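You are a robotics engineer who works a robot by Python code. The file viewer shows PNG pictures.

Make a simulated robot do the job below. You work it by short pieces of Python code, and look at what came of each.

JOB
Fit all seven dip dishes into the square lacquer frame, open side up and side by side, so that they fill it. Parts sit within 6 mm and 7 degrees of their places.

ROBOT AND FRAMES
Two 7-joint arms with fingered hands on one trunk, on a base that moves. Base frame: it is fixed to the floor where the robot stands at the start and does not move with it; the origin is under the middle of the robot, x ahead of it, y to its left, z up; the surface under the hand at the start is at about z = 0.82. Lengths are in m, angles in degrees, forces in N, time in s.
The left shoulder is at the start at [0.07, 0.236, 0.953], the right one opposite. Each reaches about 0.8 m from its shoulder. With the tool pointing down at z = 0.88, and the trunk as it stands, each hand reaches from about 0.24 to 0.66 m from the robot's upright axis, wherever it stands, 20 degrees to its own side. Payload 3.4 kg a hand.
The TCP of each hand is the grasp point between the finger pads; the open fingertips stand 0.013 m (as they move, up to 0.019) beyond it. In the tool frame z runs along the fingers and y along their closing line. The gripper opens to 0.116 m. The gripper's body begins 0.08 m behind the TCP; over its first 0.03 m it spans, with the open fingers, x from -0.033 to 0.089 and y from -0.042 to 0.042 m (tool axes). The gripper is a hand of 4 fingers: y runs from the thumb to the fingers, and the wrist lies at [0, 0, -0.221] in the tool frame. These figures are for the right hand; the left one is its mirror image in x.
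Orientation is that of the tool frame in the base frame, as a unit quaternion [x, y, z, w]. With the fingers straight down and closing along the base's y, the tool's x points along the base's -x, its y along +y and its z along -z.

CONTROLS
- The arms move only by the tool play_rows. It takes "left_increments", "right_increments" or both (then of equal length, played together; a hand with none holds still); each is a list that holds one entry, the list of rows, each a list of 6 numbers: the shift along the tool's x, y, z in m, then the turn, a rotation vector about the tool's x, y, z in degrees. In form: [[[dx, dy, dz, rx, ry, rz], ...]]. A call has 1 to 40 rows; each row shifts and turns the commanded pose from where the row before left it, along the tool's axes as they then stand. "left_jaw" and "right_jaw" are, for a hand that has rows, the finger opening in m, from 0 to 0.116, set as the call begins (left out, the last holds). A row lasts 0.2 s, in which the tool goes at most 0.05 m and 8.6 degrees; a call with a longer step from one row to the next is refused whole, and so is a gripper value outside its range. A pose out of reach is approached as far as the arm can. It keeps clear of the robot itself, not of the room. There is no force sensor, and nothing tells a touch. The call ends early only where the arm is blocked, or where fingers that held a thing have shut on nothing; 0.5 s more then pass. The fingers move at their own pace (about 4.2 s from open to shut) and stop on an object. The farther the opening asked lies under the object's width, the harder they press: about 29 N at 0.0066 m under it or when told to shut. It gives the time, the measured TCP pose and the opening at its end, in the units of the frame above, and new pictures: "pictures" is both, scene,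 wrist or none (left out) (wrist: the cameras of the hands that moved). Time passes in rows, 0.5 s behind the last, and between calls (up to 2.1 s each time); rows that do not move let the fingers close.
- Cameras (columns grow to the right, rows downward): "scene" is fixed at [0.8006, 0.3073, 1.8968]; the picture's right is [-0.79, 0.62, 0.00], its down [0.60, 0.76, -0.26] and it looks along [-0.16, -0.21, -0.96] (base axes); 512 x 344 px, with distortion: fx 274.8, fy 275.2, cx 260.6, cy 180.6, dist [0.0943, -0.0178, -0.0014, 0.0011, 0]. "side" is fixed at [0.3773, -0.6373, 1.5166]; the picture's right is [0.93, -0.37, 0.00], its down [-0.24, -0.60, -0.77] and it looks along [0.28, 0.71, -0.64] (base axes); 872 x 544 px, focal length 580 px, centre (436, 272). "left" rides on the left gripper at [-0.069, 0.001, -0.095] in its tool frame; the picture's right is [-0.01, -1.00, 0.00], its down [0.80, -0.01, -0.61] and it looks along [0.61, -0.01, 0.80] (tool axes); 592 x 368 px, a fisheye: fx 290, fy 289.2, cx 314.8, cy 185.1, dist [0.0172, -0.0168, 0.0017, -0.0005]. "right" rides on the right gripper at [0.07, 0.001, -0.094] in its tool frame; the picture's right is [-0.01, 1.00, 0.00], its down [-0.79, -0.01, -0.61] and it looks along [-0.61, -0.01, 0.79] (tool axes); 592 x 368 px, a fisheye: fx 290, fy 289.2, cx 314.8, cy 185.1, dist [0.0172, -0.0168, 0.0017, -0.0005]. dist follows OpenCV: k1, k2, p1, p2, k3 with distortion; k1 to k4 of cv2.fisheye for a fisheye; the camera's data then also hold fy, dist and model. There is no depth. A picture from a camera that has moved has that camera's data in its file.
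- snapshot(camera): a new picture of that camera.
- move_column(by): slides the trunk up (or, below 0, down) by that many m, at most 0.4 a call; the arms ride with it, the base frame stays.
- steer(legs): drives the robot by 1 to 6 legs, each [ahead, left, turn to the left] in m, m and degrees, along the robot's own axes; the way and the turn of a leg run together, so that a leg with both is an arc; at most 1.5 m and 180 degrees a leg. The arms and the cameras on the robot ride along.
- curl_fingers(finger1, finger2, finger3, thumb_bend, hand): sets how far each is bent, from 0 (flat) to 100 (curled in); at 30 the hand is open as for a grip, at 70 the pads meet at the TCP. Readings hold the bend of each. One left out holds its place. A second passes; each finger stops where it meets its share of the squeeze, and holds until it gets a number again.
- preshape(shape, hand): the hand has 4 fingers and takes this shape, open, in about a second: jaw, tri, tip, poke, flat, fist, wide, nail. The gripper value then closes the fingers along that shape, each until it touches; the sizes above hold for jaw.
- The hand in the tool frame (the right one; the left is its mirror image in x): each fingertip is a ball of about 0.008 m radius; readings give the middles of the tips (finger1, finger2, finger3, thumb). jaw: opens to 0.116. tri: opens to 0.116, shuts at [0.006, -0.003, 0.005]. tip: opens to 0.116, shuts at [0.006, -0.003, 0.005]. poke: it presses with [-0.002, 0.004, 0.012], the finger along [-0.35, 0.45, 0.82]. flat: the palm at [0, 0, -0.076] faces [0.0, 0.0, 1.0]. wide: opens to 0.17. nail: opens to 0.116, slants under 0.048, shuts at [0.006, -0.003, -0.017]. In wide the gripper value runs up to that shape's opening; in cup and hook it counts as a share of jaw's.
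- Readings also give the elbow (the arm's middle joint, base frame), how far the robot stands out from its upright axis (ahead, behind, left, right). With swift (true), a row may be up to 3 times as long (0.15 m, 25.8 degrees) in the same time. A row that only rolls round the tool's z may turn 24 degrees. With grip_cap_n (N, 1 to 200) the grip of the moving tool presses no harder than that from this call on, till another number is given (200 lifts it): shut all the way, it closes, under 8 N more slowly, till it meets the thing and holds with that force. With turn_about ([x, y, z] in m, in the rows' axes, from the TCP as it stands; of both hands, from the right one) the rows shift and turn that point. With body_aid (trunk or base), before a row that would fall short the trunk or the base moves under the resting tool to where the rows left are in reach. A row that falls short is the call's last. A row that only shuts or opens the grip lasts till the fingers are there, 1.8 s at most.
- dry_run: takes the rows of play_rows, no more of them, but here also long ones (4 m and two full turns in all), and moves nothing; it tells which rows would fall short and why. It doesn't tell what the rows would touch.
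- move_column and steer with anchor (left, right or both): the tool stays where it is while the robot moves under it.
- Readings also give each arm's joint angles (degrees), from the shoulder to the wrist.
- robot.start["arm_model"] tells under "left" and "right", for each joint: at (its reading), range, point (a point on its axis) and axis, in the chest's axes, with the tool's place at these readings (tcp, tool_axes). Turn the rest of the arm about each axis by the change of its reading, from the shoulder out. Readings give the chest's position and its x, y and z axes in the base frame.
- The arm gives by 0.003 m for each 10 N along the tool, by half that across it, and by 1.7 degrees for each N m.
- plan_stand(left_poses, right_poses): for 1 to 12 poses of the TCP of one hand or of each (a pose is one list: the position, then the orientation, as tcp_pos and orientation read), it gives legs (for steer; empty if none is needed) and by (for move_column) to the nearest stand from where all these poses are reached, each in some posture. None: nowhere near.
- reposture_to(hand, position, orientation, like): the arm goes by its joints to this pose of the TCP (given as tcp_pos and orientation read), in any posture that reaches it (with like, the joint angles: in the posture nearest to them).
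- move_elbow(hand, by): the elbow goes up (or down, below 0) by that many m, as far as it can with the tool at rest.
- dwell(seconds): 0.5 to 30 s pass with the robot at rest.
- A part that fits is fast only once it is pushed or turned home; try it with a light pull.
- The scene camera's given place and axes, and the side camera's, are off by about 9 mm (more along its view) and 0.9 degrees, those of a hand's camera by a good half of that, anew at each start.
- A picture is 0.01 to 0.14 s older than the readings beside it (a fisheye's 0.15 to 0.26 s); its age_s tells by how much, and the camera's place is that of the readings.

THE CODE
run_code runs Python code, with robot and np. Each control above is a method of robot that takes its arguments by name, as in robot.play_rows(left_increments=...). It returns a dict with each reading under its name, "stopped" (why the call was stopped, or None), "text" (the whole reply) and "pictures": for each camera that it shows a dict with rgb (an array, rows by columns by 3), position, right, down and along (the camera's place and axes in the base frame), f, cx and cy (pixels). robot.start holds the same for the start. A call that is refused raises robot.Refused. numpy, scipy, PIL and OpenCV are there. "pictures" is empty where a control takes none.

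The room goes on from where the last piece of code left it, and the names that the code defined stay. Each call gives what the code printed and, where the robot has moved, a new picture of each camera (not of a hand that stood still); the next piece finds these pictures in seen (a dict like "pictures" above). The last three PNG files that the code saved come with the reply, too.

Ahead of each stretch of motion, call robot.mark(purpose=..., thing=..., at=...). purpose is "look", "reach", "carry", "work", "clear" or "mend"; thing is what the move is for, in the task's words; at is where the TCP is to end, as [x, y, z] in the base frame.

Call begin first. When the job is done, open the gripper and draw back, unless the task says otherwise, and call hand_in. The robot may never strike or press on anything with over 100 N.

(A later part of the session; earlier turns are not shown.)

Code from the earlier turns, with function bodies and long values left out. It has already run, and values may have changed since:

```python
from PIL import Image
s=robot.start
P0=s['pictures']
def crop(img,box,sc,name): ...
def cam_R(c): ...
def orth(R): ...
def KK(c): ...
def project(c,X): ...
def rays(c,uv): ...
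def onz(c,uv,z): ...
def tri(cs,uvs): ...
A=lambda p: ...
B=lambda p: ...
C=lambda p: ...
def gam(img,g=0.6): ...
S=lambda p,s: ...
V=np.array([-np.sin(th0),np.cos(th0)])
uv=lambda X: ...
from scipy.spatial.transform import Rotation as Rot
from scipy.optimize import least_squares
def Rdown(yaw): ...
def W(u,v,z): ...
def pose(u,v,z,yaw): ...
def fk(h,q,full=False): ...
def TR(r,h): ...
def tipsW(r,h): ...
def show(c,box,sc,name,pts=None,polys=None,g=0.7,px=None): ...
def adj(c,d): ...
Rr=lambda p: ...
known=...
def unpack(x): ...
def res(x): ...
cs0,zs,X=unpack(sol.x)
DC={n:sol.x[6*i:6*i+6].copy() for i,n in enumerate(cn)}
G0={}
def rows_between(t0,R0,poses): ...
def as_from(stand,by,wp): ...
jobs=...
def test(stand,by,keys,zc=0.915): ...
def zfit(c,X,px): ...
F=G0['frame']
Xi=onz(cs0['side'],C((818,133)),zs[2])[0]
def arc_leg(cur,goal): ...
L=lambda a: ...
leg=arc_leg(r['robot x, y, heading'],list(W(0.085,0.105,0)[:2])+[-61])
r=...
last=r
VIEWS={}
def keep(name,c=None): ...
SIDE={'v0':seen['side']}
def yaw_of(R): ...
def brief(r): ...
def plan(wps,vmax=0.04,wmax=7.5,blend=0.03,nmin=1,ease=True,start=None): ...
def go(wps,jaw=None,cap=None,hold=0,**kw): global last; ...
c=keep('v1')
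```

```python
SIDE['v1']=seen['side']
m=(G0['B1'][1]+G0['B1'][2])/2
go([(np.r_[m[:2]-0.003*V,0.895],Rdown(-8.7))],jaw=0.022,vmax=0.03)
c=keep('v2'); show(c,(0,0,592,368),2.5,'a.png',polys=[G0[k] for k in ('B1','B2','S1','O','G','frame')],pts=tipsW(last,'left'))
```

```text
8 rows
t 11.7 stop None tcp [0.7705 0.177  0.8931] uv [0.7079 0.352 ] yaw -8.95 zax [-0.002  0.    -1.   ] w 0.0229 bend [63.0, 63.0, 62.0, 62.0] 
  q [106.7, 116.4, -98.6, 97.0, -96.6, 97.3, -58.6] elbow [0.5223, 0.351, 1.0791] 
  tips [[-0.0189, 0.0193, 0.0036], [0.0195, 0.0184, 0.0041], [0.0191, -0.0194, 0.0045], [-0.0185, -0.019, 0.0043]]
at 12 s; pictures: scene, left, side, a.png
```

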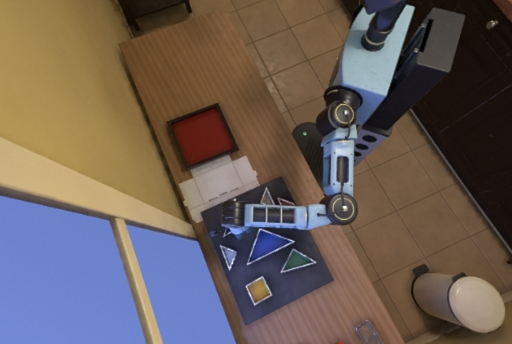

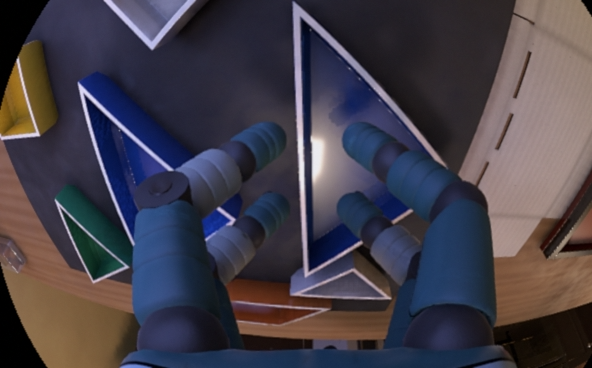

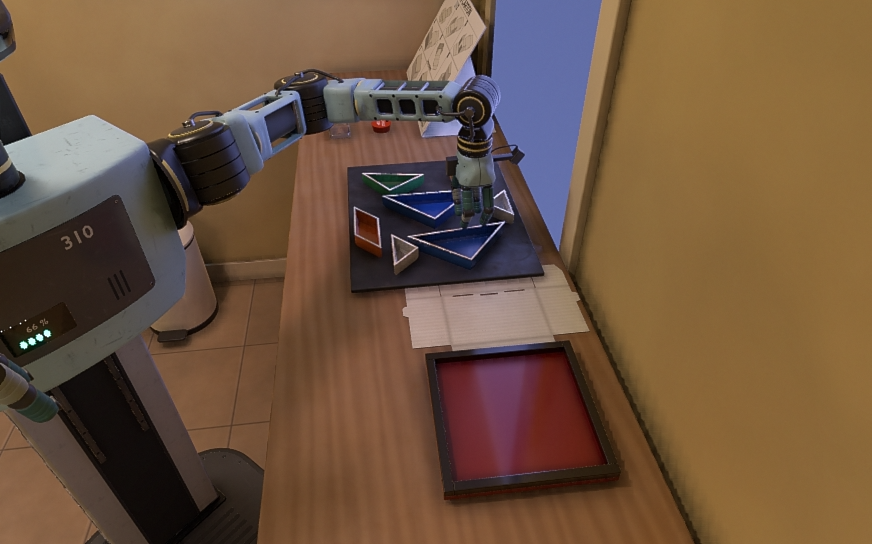

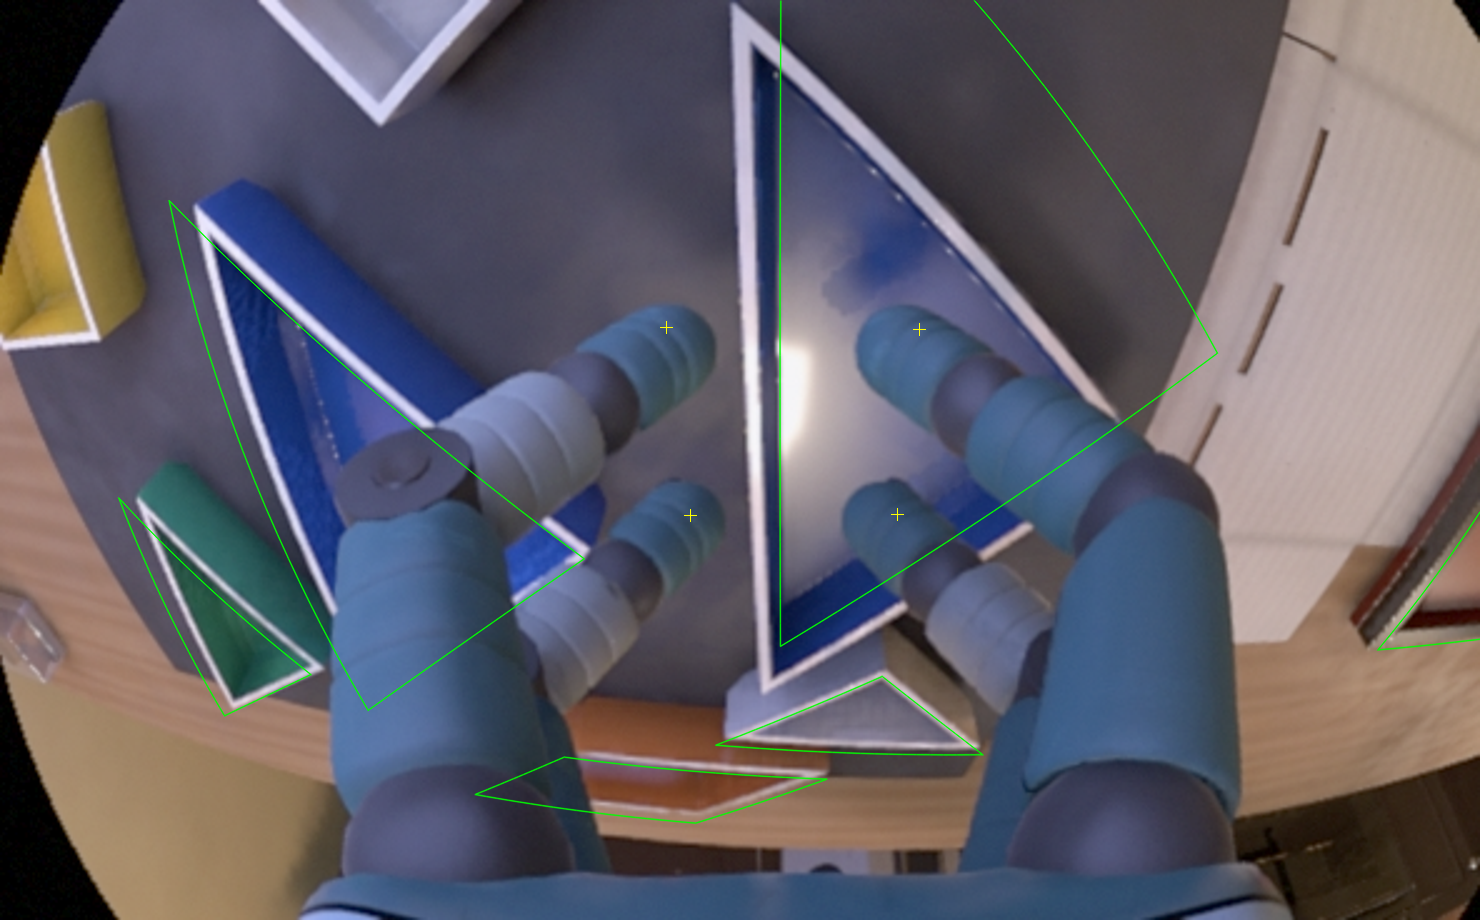

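```python
from scipy.ndimage import map_coordinates, gaussian_filter1d
SIDE['v2']=seen['side']
q2=np.sqrt(2)
NOM={'B':[(-2,0),(2,0),(0,2)],'G':[(-q2,0),(q2,0),(0,q2)],'S':[(-1,0),(1,0),(0,1)],'Y':[(-q2/2,0),(q2/2,0),(q2/2,q2),(-q2/2,q2)],'O':[(-1,0),(1,0),(2,1),(0,1)]}
def inset(P,d):
    P=np.array(P,float); e=np.roll(P,-1,0)-P; e/=np.linalg.norm(e,axis=1)[:,None]; n=np.c_[-e[:,1],e[:,0]]; n0=np.roll(n,1,0)
    return P+d*(n+n0)/(1+(n*n0).sum(1))[:,None]
GEO=dict(unit=0.05,mid=0.003,t=0.004)
def shape(k,d=None,unit=None): return inset(np.array(NOM[k[0]])*(unit or GEO['unit']),GEO['mid'] if d is None else d)
def R2(a): a=np.radians(a); return np.array([[np.cos(a),-np.sin(a)],[np.sin(a),np.cos(a)]])
def put(P,p,z): Q=np.atleast_2d(P)@R2(p[2]).T+p[:2]; return np.c_[Q,np.full(len(Q),z)]
def pose_from(k,X):
    P=shape(k,0.001); best=None
    for sh in range(len(P)):
      for Y in (np.roll(X[:,:2],sh,0),np.roll(X[::-1,:2],sh,0)):
        a,b=P-P.mean(0),Y-Y.mean(0); ang=np.degrees(np.arctan2((a[:,0]*b[:,1]-a[:,1]*b[:,0]).sum(),(a*b).sum()))
        t=Y.mean(0)-R2(ang)@P.mean(0); e=np.abs(P@R2(ang).T+t-Y).max()
        if best is None or e<best[0]-1e-9: best=(e,np.r_[t,ang])
    return best[1]
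POSE={k:pose_from(k,G0[k]) for k in ('B1','B2','G','Y','S1','S2','O')}
def samples(P,step=0.003,end=0.007):
    out=[]
    for i in range(len(P)):
        Ln=np.linalg.norm(P[(i+1)%len(P)]-P[i])
        for a in np.arange(end,Ln-end,step): out.append((i,a/Ln))
    return np.array(out)
def edgepts(P,sm):
    i=sm[:,0].astype(int); a=P[i]; b=P[(i+1)%len(P)]; e=(b-a)/np.linalg.norm(b-a,axis=1)[:,None]; return a+(b-a)*sm[:,1:2],e
def ridge(c,P3,rng=8,thr=18,step=0.003):
    """centres of the white rim band near the projected centre line"""
    img=c['rgb'].astype(float); Wt=0.5*img.min(2)+0.5*(img@[.3,.59,.11]); H,Wd=Wt.shape
    sm=samples(P3,step); X,e=edgepts(P3,sm); p=project(c,X); d=project(c,X+e*1e-4)-p; d/=np.linalg.norm(d,axis=1)[:,None]; n=np.c_[-d[:,1],d[:,0]]
    n3=np.cross([0,0,1.],e); w=np.abs(((project(c,X+n3*GEO['t']/2)-project(c,X-n3*GEO['t']/2))*n).sum(1))
    front=((X-c['position'])@c['along'])>0.01
    out=[]
    for j in range(len(p)):
        if not(front[j] and 4<p[j,0]<Wd-5 and 4<p[j,1]<H-5): continue
        if c.get('model')=='fisheye' and np.hypot(p[j,0]-c['cx'],p[j,1]-c['cy'])>305: continue
        ww=max(w[j],2.0); ts=np.arange(-rng-ww,rng+ww,0.1)
        pr=np.mean([map_coordinates(Wt,[p[j,1]+ts*n[j,1]+k*d[j,1],p[j,0]+ts*n[j,0]+k*d[j,0]],order=1,mode='nearest') for k in (-1,0,1)],0)
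        g=gaussian_filter1d(pr,6,order=1)*10
        up=[a for a in range(1,len(g)-1) if g[a]>=g[a-1] and g[a]>g[a+1] and g[a]>thr*.6]; dn=[a for a in range(1,len(g)-1) if g[a]<=g[a-1] and g[a]<g[a+1] and g[a]<-thr*.6]
        best=None
        for a in up:
            for b in dn:
                wd=(b-a)*.1
                if 0.6*ww<wd<1.3*ww+1.5:
                    sc=min(g[a],-g[b])
                    if pr[(a+b)//2]>115 and (best is None or sc>best[0]): best=(sc,(ts[a]+ts[b])/2,wd)
        if best: out.append(np.r_[sm[j],p[j]+n[j]*best[1],n[j],best[2],w[j]])
    return np.array(out).reshape(-1,8)
def rres(c,P3,o):
    X,_=edgepts(P3,o[:,:2]); return ((project(c,X)-o[:,2:4])*o[:,4:6]).sum(1)
# fingertip balls in the hand camera (pixel centres read from the enlargements)
TIPOBS=[('v2',np.array([[-.019,.019,.004],[.019,.019,.004],[.019,-.019,.004],[-.019,-.019,.004]]),S([(664,357),(680.5,521.5),(885.5,521.5),(908,357)],2.5)),
('start',np.array([[-.019,.066,.0047],[.019,.066,.0047],[.019,-.066,.0047],[-.019,-.066,.0047]]),S([(218,152),(291,375),(1203,381),(1279,161)],3.5)+[100,100])]
f=lambda d:np.r_[np.concatenate([(project(adj(VIEWS[v][0],d),TR(VIEWS[v][1],'left')[0]+T@TR(VIEWS[v][1],'left')[1].T)-px).ravel() for v,T,px in TIPOBS])/1.0,d[:3]/.004,d[3:]/.007]
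so=least_squares(f,np.zeros(6)); DC['left']=so.x; print(so.x[:3]*1000,np.degrees(so.x[3:]),so.fun.round(1))
ZR=0.8597
POSE['B1m']=POSE['B1'].copy(); X=onz(adj(VIEWS['v2'][0],DC['left']),S([(732,0),(763,694)],2.5),ZR); print(X,np.linalg.norm(X[0]-X[1]))
POSE['B1m'][:2]+=X.mean(0)[:2]-m[:2]; POSE['B1m'][2]=np.degrees(np.arctan2(*(X[1]-X[0])[1::-1])); print(POSE)
for v,nm in (('v1','a.png'),('v2','b.png'),('v0','c.png')):
    c=adj(VIEWS[v][0],DC['left']); ks=[k for k in POSE if k!=('B1' if v=='v2' else 'B1m')]
    Ps=[put(shape(k),POSE[k],ZR) for k in ks]; o=np.concatenate([ridge(c,P) for P in Ps])
    show(c,(0,0,592,368),2.5,nm,polys=Ps,px=o[:,2:4])
```

```text
[ 1.4928 -4.1826 -5.0777] [0.7719 0.1313 0.0016] [ 0.7 -3.9  1.5  1.  -0.1  1.7 -0.6 -3.1 -0.1  1.   0.4  1.8 -1.2  2.  -0.7  0.7  0.4 -1.  -1.3  1.9  0.3  0. ]
[[0.8417 0.1754 0.8597]
 [0.6523 0.2022 0.8597]] 0.19128390490896957
{'B1': array([  0.7735,   0.1801, 171.1447]), 'B2': array([  0.7422,   0.3339, 166.1986]), 'G': array([  0.6973,   0.4333, 156.497 ]), 'Y': array([  0.8473,   0.3672, -11.033 ]), 'S1': array([   0.6112,    0.1785, -104.9946]), 'S2': array([ 0.8827,  0.2395, 74.5538]), 'O': array([ 0.6072,  0.2349, 75.6334]), 'B1m': array([  0.747 ,   0.1899, 171.9486])}
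at 12 s; pictures: a.png, b.png, c.png
```

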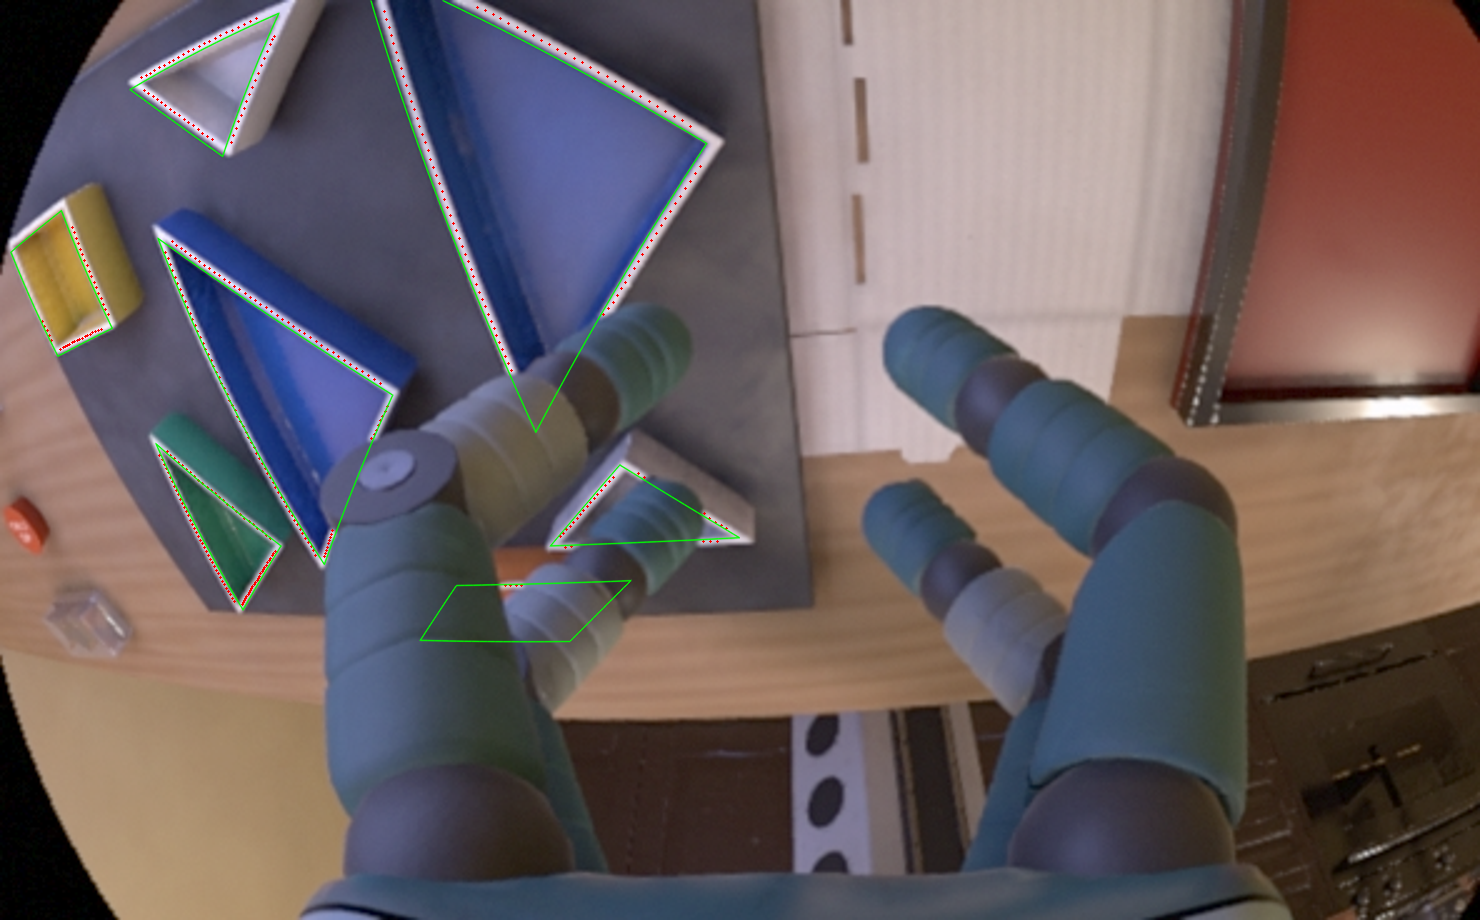

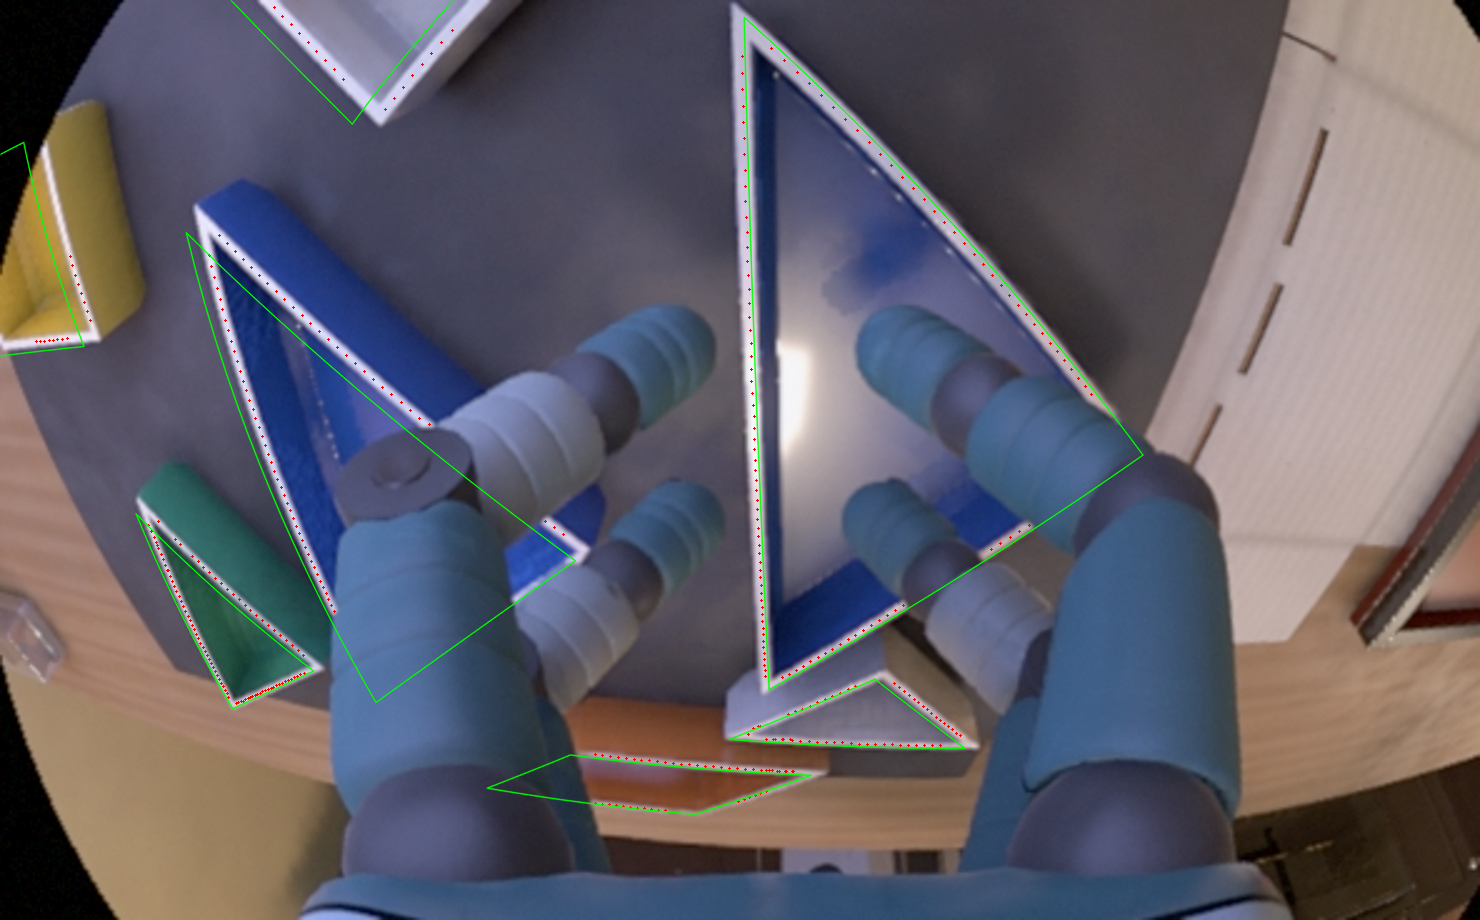

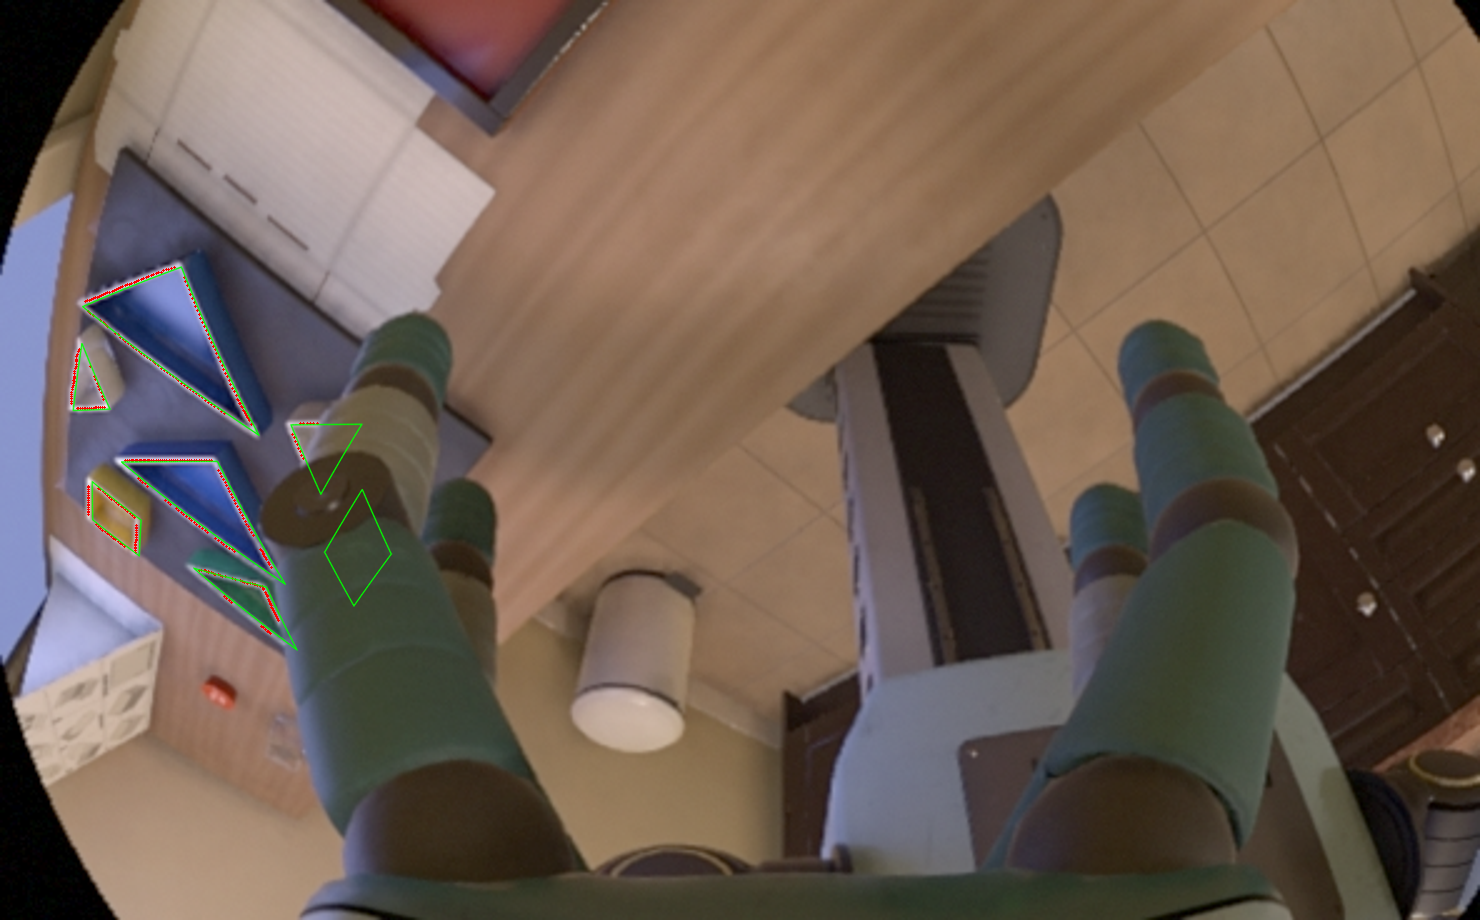

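```python
ZZ={'mat':0.8575,'fr':0.856}
LEVEL={k:'mat' for k in POSE}
base=['B2','G','Y','S1','S2','O']
BV=[('v0','left',VIEWS['v0'][0],base+['B1']),('v1','left',VIEWS['v1'][0],base+['B1']),('v2','left',VIEWS['v2'][0],base+['B1m']),
    ('s0','side',P0['side'],base+['B1']),('s2','side',SIDE['v2'],['B1m']),('c0','scene',P0['scene'],base+['B1'])]
DV={}
EXTRA=[]   # further residual functions (cams dict, extra params dict) -> array
XP={}
def camof(name,cam,c):
    if cam=='left': return adj(adj(c,DV.get(name,np.zeros(6))),DC['left'])
    return adj(c,DC[cam])
def bundle(rng=4,verbose=True):
    O=[]
    for name,cam,c,ks in BV:
        cc=camof(name,cam,c)
        for k in ks:
            o=ridge(cc,put(shape(k),POSE[k],ZZ[LEVEL[k]]),rng if cam=='left' else 2,step=0.004 if cam=='left' else 0.006)
            if len(o): O.append((name,cam,k,o))
    keys=[('DC',k) for k in ('left','side','scene')]+[('DV',b[0]) for b in BV if b[1]=='left']+[('POSE',k) for k in sorted({o[2] for o in O})]+[('ZZ',k) for k in ZZ]+[('GEO','unit'),('GEO','mid')]+[('XP',k) for k in XP]
    for b in BV:
        if b[1]=='left': DV.setdefault(b[0],np.zeros(6))
    g=globals(); x0=np.concatenate([np.atleast_1d(g[a][k]) for a,k in keys]); zz0=dict(ZZ)
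    def setx(x):
        i=0
        for a,k in keys:
            n=np.size(g[a][k]); g[a][k]=x[i:i+n].copy() if n>1 else float(x[i]); i+=n
    def f(x):
        setx(x); cs={b[0]:camof(*b[:3]) for b in BV}; r=[]
        for name,cam,k,o in O: r.append(rres(cs[name],put(shape(k),POSE[k],ZZ[LEVEL[k]]),o)/0.5)
        for v,T,px in TIPOBS:
            t,R=TR(VIEWS[v][1],'left'); r.append(((project(adj(VIEWS[v][0],DC['left']),t+T@R.T)-px)/[1.0,3.0]).ravel())
        for n,Xi,u_ in known: r.append((project(adj(P0[n],DC[n]),Xi)[0]-u_)/1.2)
        for n in ('left','side','scene'):
            k=.55 if n=='left' else 1; r+=[DC[n][:3]/(0.007*k),DC[n][3:]/np.radians(.7*k)]
        for b in BV:
            if b[1]=='left': r+=[DV[b[0]][:3]/0.0005,DV[b[0]][3:]/np.radians(0.12)]
        r.append(np.array([(ZZ[k]-zz0[k])/0.02 for k in ZZ]))
        for e in EXTRA: r.append(e(cs))
        return np.concatenate(r)
    so=least_squares(f,x0,loss='soft_l1',x_scale='jac',max_nfev=40); f(so.x)
    sd=np.sqrt(np.diag(np.linalg.pinv(so.jac.T@so.jac)))
    if verbose:
        print('cost',so.cost,len(so.fun)); i=0
        for a,k in keys:
            n=np.size(g[a][k]); v=np.atleast_1d(g[a][k]); e=sd[i:i+n]; i+=n
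            if n==6 and a!='XP': sc=np.r_[[1000]*3,[57.3]*3]; print(a,k,(v*sc).round(2),'+-',(e*sc).round(2) if a=='DC' else '')
            else: print(a,k,v.round(5).tolist(),'+-',e.round(5).tolist())
        cs={b[0]:camof(*b[:3]) for b in BV}
        for b in BV:
            rr=[rres(cs[name],put(shape(k),POSE[k],ZZ[LEVEL[k]]),o) for name,cam,k,o in O if name==b[0]]
            if rr: rr=np.concatenate(rr); print(b[0],len(rr),'mad %.2f'%np.median(np.abs(rr)),end='; ')
    return O
bundle(9,False); O=bundle(3)
for name,cam,k,o in O:
    if cam=='left':
        mk=o[:,7]>5
        if mk.sum()>5: print(name,k,'t',np.median(o[mk,6]/o[mk,7])*4)
```

```text
cost 94.3289118808548 1684
DC left [ 0.91 -2.99 -4.84  0.3  -0.08  0.03] +- [0.35 0.6  0.55 0.11 0.12 0.13]
DC side [-3.92 -1.93 12.46  0.37 -0.04 -0.2 ] +- [1.69 1.3  2.14 0.07 0.11 0.1 ]
DC scene [ 4.01 -0.08 12.37 -0.24 -1.23 -0.66] +- [6.02 5.28 2.29 0.3  0.33 0.15]
DV v0 [ 0.11 -0.25 -0.22  0.21  0.05 -0.15] +- 
DV v1 [-0.43 -0.35  0.43  0.   -0.08  0.06] +- 
DV v2 [ 0.02  1.51 -2.62 -0.14  0.02  0.05] +- 
POSE B1 [0.7743, 0.17653, 170.70729] +- [0.00093, 0.00057, 0.15193]
POSE B1m [0.74712, 0.19052, 172.02809] +- [0.00095, 0.00054, 0.14038]
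POSE B2 [0.7442, 0.33005, 165.86608] +- [0.00115, 0.00071, 0.14446]
POSE G [0.69976, 0.4287, 155.90161] +- [0.0013, 0.00089, 0.203]
POSE O [0.60828, 0.23153, 75.40822] +- [0.00092, 0.00071, 0.24719]
POSE S1 [0.61235, 0.17549, -105.20782] +- [0.00081, 0.00055, 0.29007]
POSE S2 [0.88257, 0.23461, 74.47] +- [0.00118, 0.0007, 0.25923]
POSE Y [0.84817, 0.36148, -11.53591] +- [0.00136, 0.00083, 0.38038]
ZZ mat [0.8601] +- [0.00084]
ZZ fr [0.856] +- [0.02]
GEO unit [0.04963] +- [0.00017]
GEO mid [0.00272] +- [0.0001]
v0 320 mad 0.05; v1 318 mad 0.05; v2 312 mad 0.05; s0 313 mad 0.06; s2 65 mad 0.06; c0 286 mad 0.06; v1 B1 t 3.3454872435125504
v2 S2 t 3.1623714927980604
v2 B1m t 3.147556955374303
at 12 s; pictures: none, as the robot has not moved
```

```python
for v in VIEWS:
    t,R=TR(VIEWS[v][1],'left'); print(v,R.T@(VIEWS[v][0]['position']-t))
def mont(items,name,sz=500):
    ims=[]
    for c,box,kw in items:
        show(c,box,sz/(box[2]-box[0]),'/tmp/t.bmp',**kw); ims.append(np.array(Image.open('/tmp/t.bmp').resize((sz,sz))))
    while len(ims)%3: ims.append(np.zeros_like(ims[0]))
    Image.fromarray(np.vstack([np.hstack(ims[i:i+3]) for i in range(0,len(ims),3)])).save(name)
CV={b[0]:camof(*b[:3]) for b in BV}
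def prism(k,hs): return [put(shape(k,GEO['mid']-0.0015),POSE[k],ZZ[LEVEL[k]]-h) for h in hs]
mont([(CV['v1'],(50,70,100,120),dict(g=.5)),(CV['v1'],(130,120,180,170),dict(g=.5)),(CV['v2'],(70,60,120,110),dict(g=.5)),
(CV['v1'],(50,70,100,120),dict(polys=prism('B2',[0,.022,.028]))),(CV['v1'],(130,120,180,170),dict(polys=prism('B2',[0,.022,.028]))),(CV['v2'],(70,60,120,110),dict(polys=prism('B2',[0,.022,.028])))],'a.png')
mont([(CV['v0'],(170,20,220,70),dict(g=.6)),(CV['v1'],(460,135,510,185),dict(g=.6)),(CV['v2'],(530,220,580,270),dict(g=.6)),
(CV['v0'],(170,150,220,200),dict(g=.6)),(CV['v1'],(300,220,350,270),dict(g=.6)),(CV['v2'],(360,275,410,325),dict(g=.6))],'b.png')
```

```text
v0 [-0.0681 -0.0003 -0.0939]
start [-0.0694  0.001  -0.0947]
v1 [-0.0677  0.0013 -0.094 ]
v2 [-0.0677  0.0014 -0.0942]
at 12 s; pictures: a.png, b.png
```

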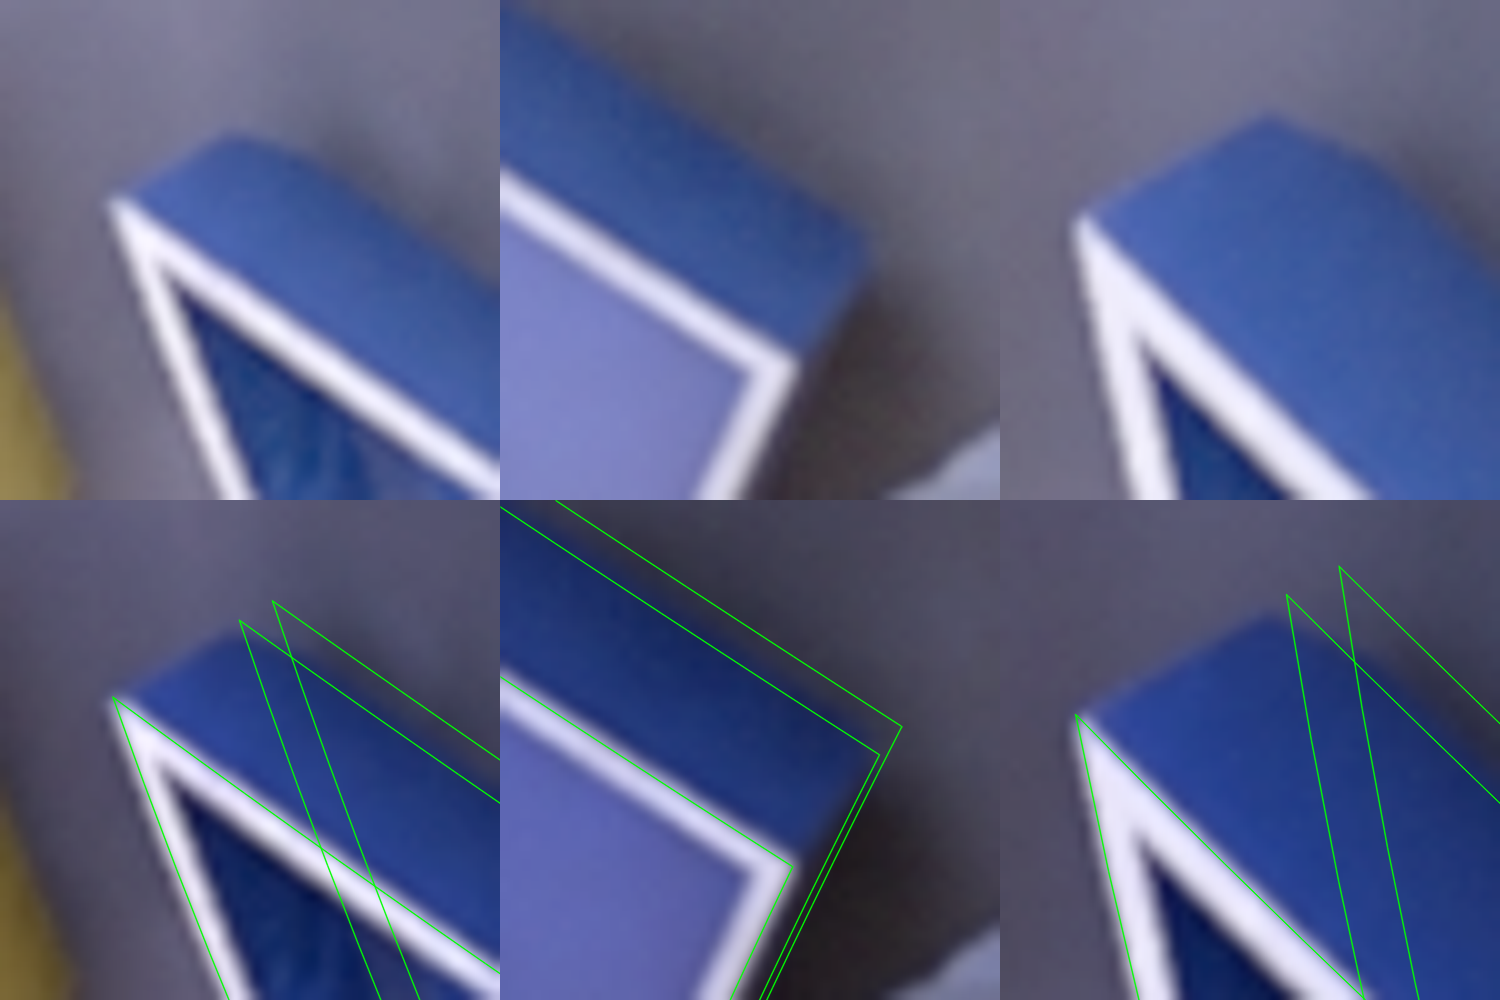

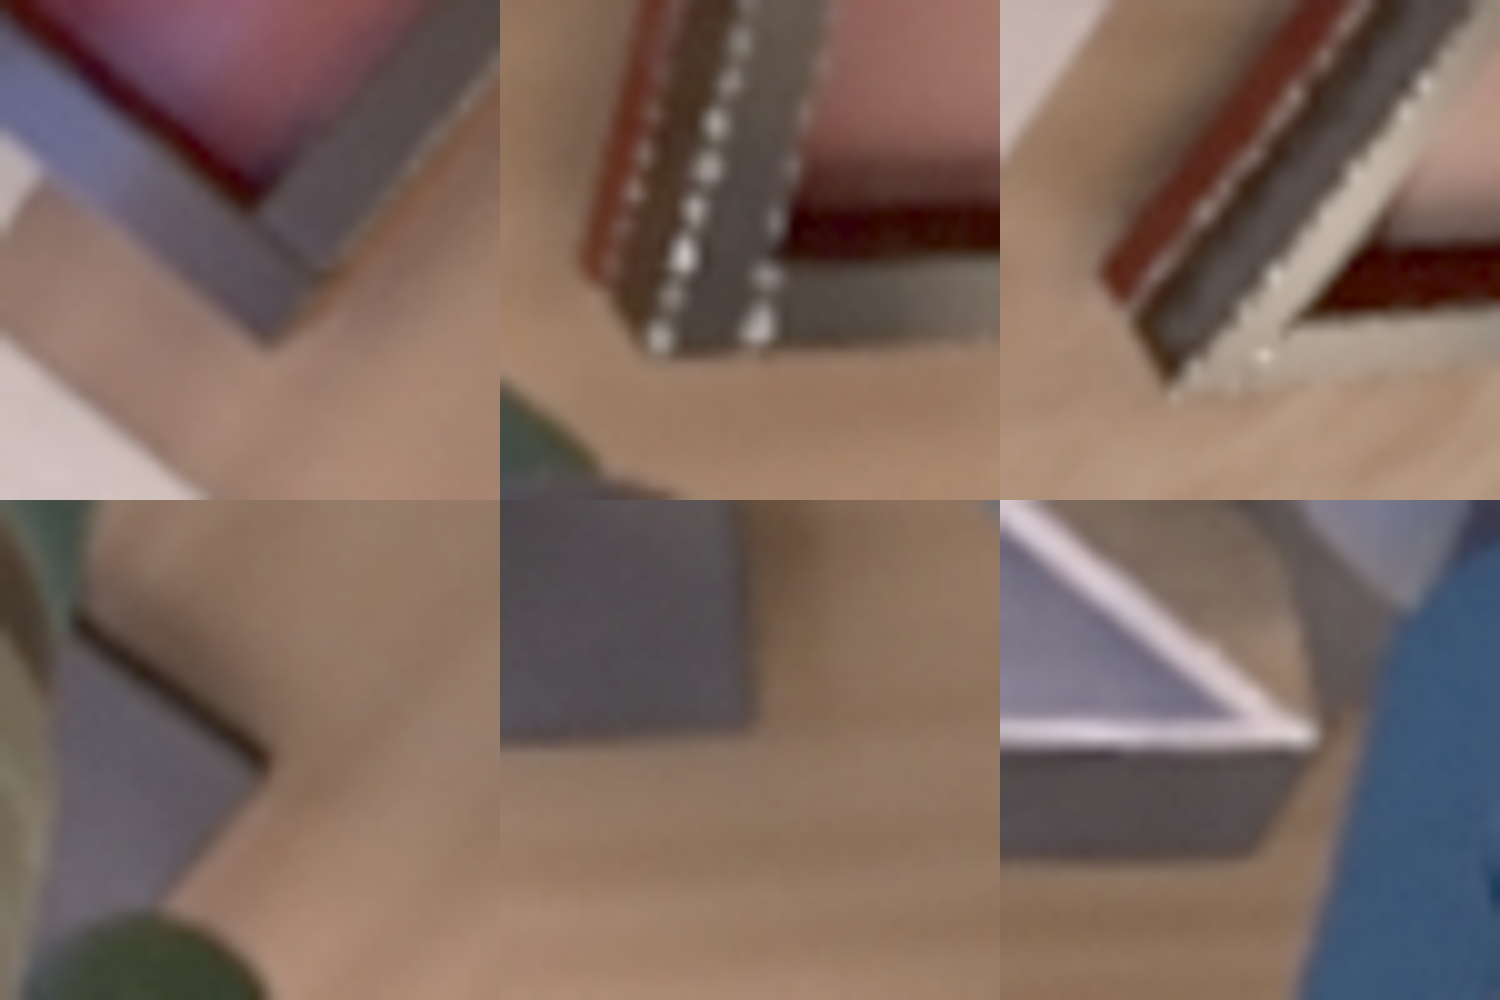

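```python
CAM_T=np.array([-0.0687,0.0008,-0.0946])
def fuse(c,r):
    t,R=TR(r,'left'); c=dict(c); c['position']=(c['position']+t+R@CAM_T)/2; return c
BV=[(b[0],b[1],fuse(*VIEWS[b[0]]) if b[1]=='left' else b[2],b[3]) for b in BV]
PT={'matc':{'v0':S((268,275),10)+[170,150],'v1':S((256,736),10)+[300,170],'v2':S((250,359),10)+[360,275],'s0':A((100,903)),'c0':B((657,433))},
'frc':{'v0':S((272,353),10)+[170,20],'v1':S((157,361),10)+[460,135],'v2':S((175,395),10)+[530,220],'s0':C((127,170)),'c0':B((444,296))},
'fri':{'v0':S((256,213),10)+[170,20],'v1':S((274,265),10)+[460,135],'v2':S((292,328),10)+[530,220],'s0':C((172,196))}}
for k,o in PT.items():
    X,e=tri([CV[n] for n in o],list(o.values())); print(k,X,e); XP[k]=X
EXTRA[:]=[lambda cs:np.concatenate([(project(cs[n],XP[k])[0]-u_)/0.4 for k,o in PT.items() for n,u_ in o.items()])]
CAM_R=orth(np.mean([cam_R(VIEWS[v][0])@TR(VIEWS[v][1],'left')[1] for v in VIEWS],0)); print(CAM_R)
def toolcam(c=None):
    c=dict(c or P0['left']); c['position']=CAM_T; c['right'],c['down'],c['along']=CAM_R; return adj(c,DC['left'])
def bundle(rng=4,verbose=True):
    O=[]
    for name,cam,c,ks in BV:
        cc=camof(name,cam,c)
        for k in ks:
            o=ridge(cc,put(shape(k),POSE[k],ZZ[LEVEL[k]]),rng if cam=='left' else 2,step=0.004 if cam=='left' else 0.006)
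            if len(o): O.append((name,cam,k,o))
    keys=[('DC',k) for k in ('left','side','scene')]+[('DV',b[0]) for b in BV if b[1]=='left']+[('POSE',k) for k in sorted({o[2] for o in O})]+[('ZZ',k) for k in ZZ]+[('GEO','unit'),('GEO','mid')]+[('XP',k) for k in XP]
    for b in BV:
        if b[1]=='left': DV.setdefault(b[0],np.zeros(6))
    g=globals(); x0=np.concatenate([np.atleast_1d(g[a][k]) for a,k in keys]); zz0=dict(ZZ)
    def setx(x):
        i=0
        for a,k in keys:
            n=np.size(g[a][k]); g[a][k]=x[i:i+n].copy() if n>1 else float(x[i]); i+=n
    def f(x):
        setx(x); cs={b[0]:camof(*b[:3]) for b in BV}; r=[]; PP={k:put(shape(k),POSE[k],ZZ[LEVEL[k]]) for k in {o[2] for o in O}}
        for name,cam,k,o in O: r.append(rres(cs[name],PP[k],o)/0.3)
        tc=toolcam()
        for v,T,px in TIPOBS: r.append(((project(tc,T)-px)/[1.0,3.0]).ravel())
        for n,Xi,u_ in known: r.append((project(cs['s0' if n=='side' else 'c0'],Xi)[0]-u_)/1.2)
        for n in ('left','side','scene'):
            k=.55 if n=='left' else 1; r+=[DC[n][:3]/(0.007*k),DC[n][3:]/np.radians(.7*k)]
        for b in BV:
            if b[1]=='left': r+=[DV[b[0]][:3]/0.001,DV[b[0]][3:]/np.radians(0.15)]
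        r.append(np.array([(ZZ[k]-zz0[k])/0.02 for k in ZZ]))
        for e in EXTRA: r.append(e(cs))
        return np.concatenate(r)
    so=least_squares(f,x0,loss='soft_l1',f_scale=2,x_scale='jac',max_nfev=30); f(so.x)
    sd=np.sqrt(np.diag(np.linalg.pinv(so.jac.T@so.jac)))
    if verbose:
        print('cost',so.cost,len(so.fun)); i=0
        for a,k in keys:
            n=np.size(g[a][k]); v=np.atleast_1d(g[a][k]); e=sd[i:i+n]; i+=n
            if n==6 and a!='XP': sc=np.r_[[1000]*3,[57.3]*3]; print(a,k,(v*sc).round(2),'+-',(e*sc).round(2) if a=='DC' else '')
            else: print(a,k,v.round(5).tolist(),'+-',e.round(5).tolist())
        cs={b[0]:camof(*b[:3]) for b in BV}
        for b in BV:
            rr=[rres(cs[name],put(shape(k),POSE[k],ZZ[LEVEL[k]]),o) for name,cam,k,o in O if name==b[0]]
            if rr: rr=np.concatenate(rr); print(b[0],len(rr),'mad %.2f'%np.median(np.abs(rr)),end='; ')
        print()
    return O
GEO['t']=0.0031
O=bundle(3)
def tcp_from_cam(cc):
    tc=toolcam(); R=orth(cam_R(cc)).T@orth(cam_R(tc)); return cc['position']-R@tc['position'],R
for b in BV[:3]:
    t,R=tcp_from_cam(camof(*b[:3])); rr=VIEWS[b[0]][1]; tf,Rf=fk('left',rr['left_joint angles']); print(b[0],t,yaw_of(R),'read',rr['left_tcp_pos'],'fk',np.array(rr['chest position'])+np.array(rr['chest axes']).T@tf)
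print(toolcam()['position'])
```

```text
matc [0.5201 0.1287 0.8305] [array([-0.6,  0. ]), array([-0.1, -0.6]), array([ 0. , -0.4]), array([-0.3, -0.2]), array([ 0.1, -0.3])]
frc [ 0.5832 -0.0671  0.8423] [array([-0.8, -0.4]), array([-0.7, -0.1]), array([-0.7, -0.2]), array([-0.1, -0.2]), array([-0. , -0.5])]
fri [ 0.5914 -0.0831  0.8431] [array([-0.4,  0.1]), array([0.3, 0.3]), array([-0.1, -0.3]), array([-0.2,  0.2])]
[[-0.0089 -1.     -0.    ]
 [ 0.7953 -0.007  -0.6061]
 [ 0.6061 -0.0054  0.7954]]
cost 263.6829663748492 1732
DC left [ 0.5  -2.97 -5.11  0.3  -0.11  0.07] +- [0.34 0.52 0.48 0.11 0.12 0.13]
DC side [-2.88 -1.53 11.52  0.32  0.   -0.18] +- [1.45 0.93 1.94 0.04 0.1  0.09]
DC scene [ 6.34  2.03  9.95 -0.33 -1.1  -0.64] +- [4.79 4.4  2.18 0.25 0.26 0.14]
DV v0 [ 0.21 -1.02 -0.7   0.3  -0.02 -0.11] +- 
DV v1 [-0.83 -0.42  0.71  0.03 -0.04  0.09] +- 
DV v2 [-0.18  2.16 -2.53 -0.25  0.1   0.03] +- 
POSE B1 [0.7748, 0.17715, 170.76098] +- [0.00098, 0.00083, 0.13527]
POSE B1m [0.74742, 0.19092, 172.03291] +- [0.00098, 0.00081, 0.13092]
POSE B2 [0.74459, 0.33094, 165.96787] +- [0.00119, 0.00099, 0.13274]
POSE G [0.6998, 0.42983, 155.96268] +- [0.00134, 0.00114, 0.15799]
POSE O [0.60848, 0.23218, 75.42962] +- [0.00095, 0.00082, 0.17729]
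POSE S1 [0.61267, 0.17594, -105.14359] +- [0.00085, 0.00072, 0.19176]
POSE S2 [0.88302, 0.23542, 74.54849] +- [0.00121, 0.00101, 0.17996]
POSE Y [0.84851, 0.36278, -11.55312] +- [0.00137, 0.00114, 0.24849]
ZZ mat [0.86033] +- [0.00086]
ZZ fr [0.856] +- [0.02]
GEO unit [0.04963] +- [0.00013]
GEO mid [0.00269] +- [6e-05]
XP matc [0.51995, 0.12907, 0.83073] +- [0.00089, 0.00077, 0.00099]
XP frc [0.58336, -0.06742, 0.84262] +- [0.00068, 0.0007, 0.00095]
XP fri [0.59202, -0.0828, 0.84294] +- [0.00068, 0.00071, 0.00097]
v0 324 mad 0.06; v1 324 mad 0.05; v2 318 mad 0.05; s0 315 mad 0.06; s2 65 mad 0.04; c0 288 mad 0.06; 
v0 [ 0.4533 -0.1365  1.0995] -59.51001478191655 read [0.4537, -0.1355, 1.0997] fk [ 0.4516 -0.135   1.1011]
v1 [0.7272 0.0718 0.9852] -19.871070693696755 read [0.7275, 0.0705, 0.9862] fk [0.7271 0.071  0.9867]
v2 [0.7703 0.1777 0.896 ] -8.938398868983239 read [0.7705, 0.177, 0.8931] fk [0.771  0.1781 0.8942]
[-0.0742  0.0003 -0.0969]
at 12 s; pictures: none, as the robot has not moved
```

```python
POSE['B1_0']=POSE['B1']
ONMAT=['B1m','B2','G','Y','S1','S2','O']
def locate(name,ks,extra=None,rngs=(9,3),verbose=True):
    c,rr=VIEWS[name]; c0=fuse(c,rr); d=np.zeros(6)
    for rng in rngs:
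        cc=adj(adj(c0,d),DC['left']); Ps=[put(shape(k),POSE[k],ZZ[LEVEL[k]]) for k in ks]; os_=[ridge(cc,P,rng) for P in Ps]
        ex=extra(cc,rng) if extra else None
        def f(d):
            cc=adj(adj(c0,d),DC['left'])
            return np.concatenate([rres(cc,P,o)/0.4 for P,o in zip(Ps,os_) if len(o)]+([ex(cc)] if ex else [])+[d[:3]/0.0015,d[3:]/np.radians(.2)])
        d=least_squares(f,d,loss='soft_l1',f_scale=2,x_scale='jac').x
    DV[name]=d; cc=adj(adj(c0,d),DC['left']); t,R=tcp_from_cam(cc)
    if verbose: print(name,'seen tcp',t,'yaw %.2f'%yaw_of(R),'zax',R[:,2],'minus reading mm',((t-rr['left_tcp_pos'])*1000).round(1),{k:(len(o),round(float(np.median(np.abs(rres(cc,P,o)))),2)) for k,P,o in zip(ks,Ps,os_) if len(o)})
    return cc,(t,R)
cc,cur=locate('v2',ONMAT)
ZG=0.858
g=put([0,GEO['mid']],POSE['B1m'],ZG)[0]; gy=POSE['B1m'][2]-180; print(g,gy)
robot.mark(purpose='reach',thing='first large blue dip dish',at=L(g))
go([(g+[0,0,0.02],Rdown(gy)),(g,Rdown(gy))],vmax=0.015,blend=0.012,start=cur)
keep('v3'); cc,cur=locate('v3',ONMAT)
show(cc,(0,0,592,368),2.5,'a.png',polys=[put(shape(k),POSE[k],ZZ['mat']) for k in ONMAT])
```

```text
v2 seen tcp [0.7703 0.1777 0.896 ] yaw -8.94 zax [ 0.0018  0.0023 -1.    ] minus reading mm [-0.2  0.7  2.9] {'B1m': (116, 0.06), 'B2': (77, 0.1), 'G': (90, 0.03), 'Y': (20, 0.03), 'S1': (57, 0.06), 'S2': (17, 0.04), 'O': (47, 0.06)}
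[0.7471 0.1883 0.858 ] -7.9670942686969966
6 rows
t 13.2 stop None tcp [0.7499 0.1885 0.8545] uv [0.6852 0.3584] yaw -8.02 zax [-0.006  0.002 -1.   ] w 0.0229 bend [63.0, 63.0, 62.0, 62.0] 
  q [106.6, 121.8, -104.1, 102.4, -98.4, 92.1, -57.1] elbow [0.4987, 0.3656, 1.0731] 
  tips [[-0.0189, 0.0193, 0.0036], [0.0195, 0.0184, 0.0041], [0.0191, -0.0194, 0.0045], [-0.0185, -0.019, 0.0043]]
v3 seen tcp [0.7481 0.1892 0.8592] yaw -8.08 zax [-0.0022  0.0047 -1.    ] minus reading mm [-1.8  0.7  4.7] {'B1m': (105, 0.09), 'B2': (87, 0.09), 'G': (89, 0.03), 'S1': (46, 0.06), 'O': (48, 0.04)}
at 13 s; pictures: scene, left, side, a.png
```

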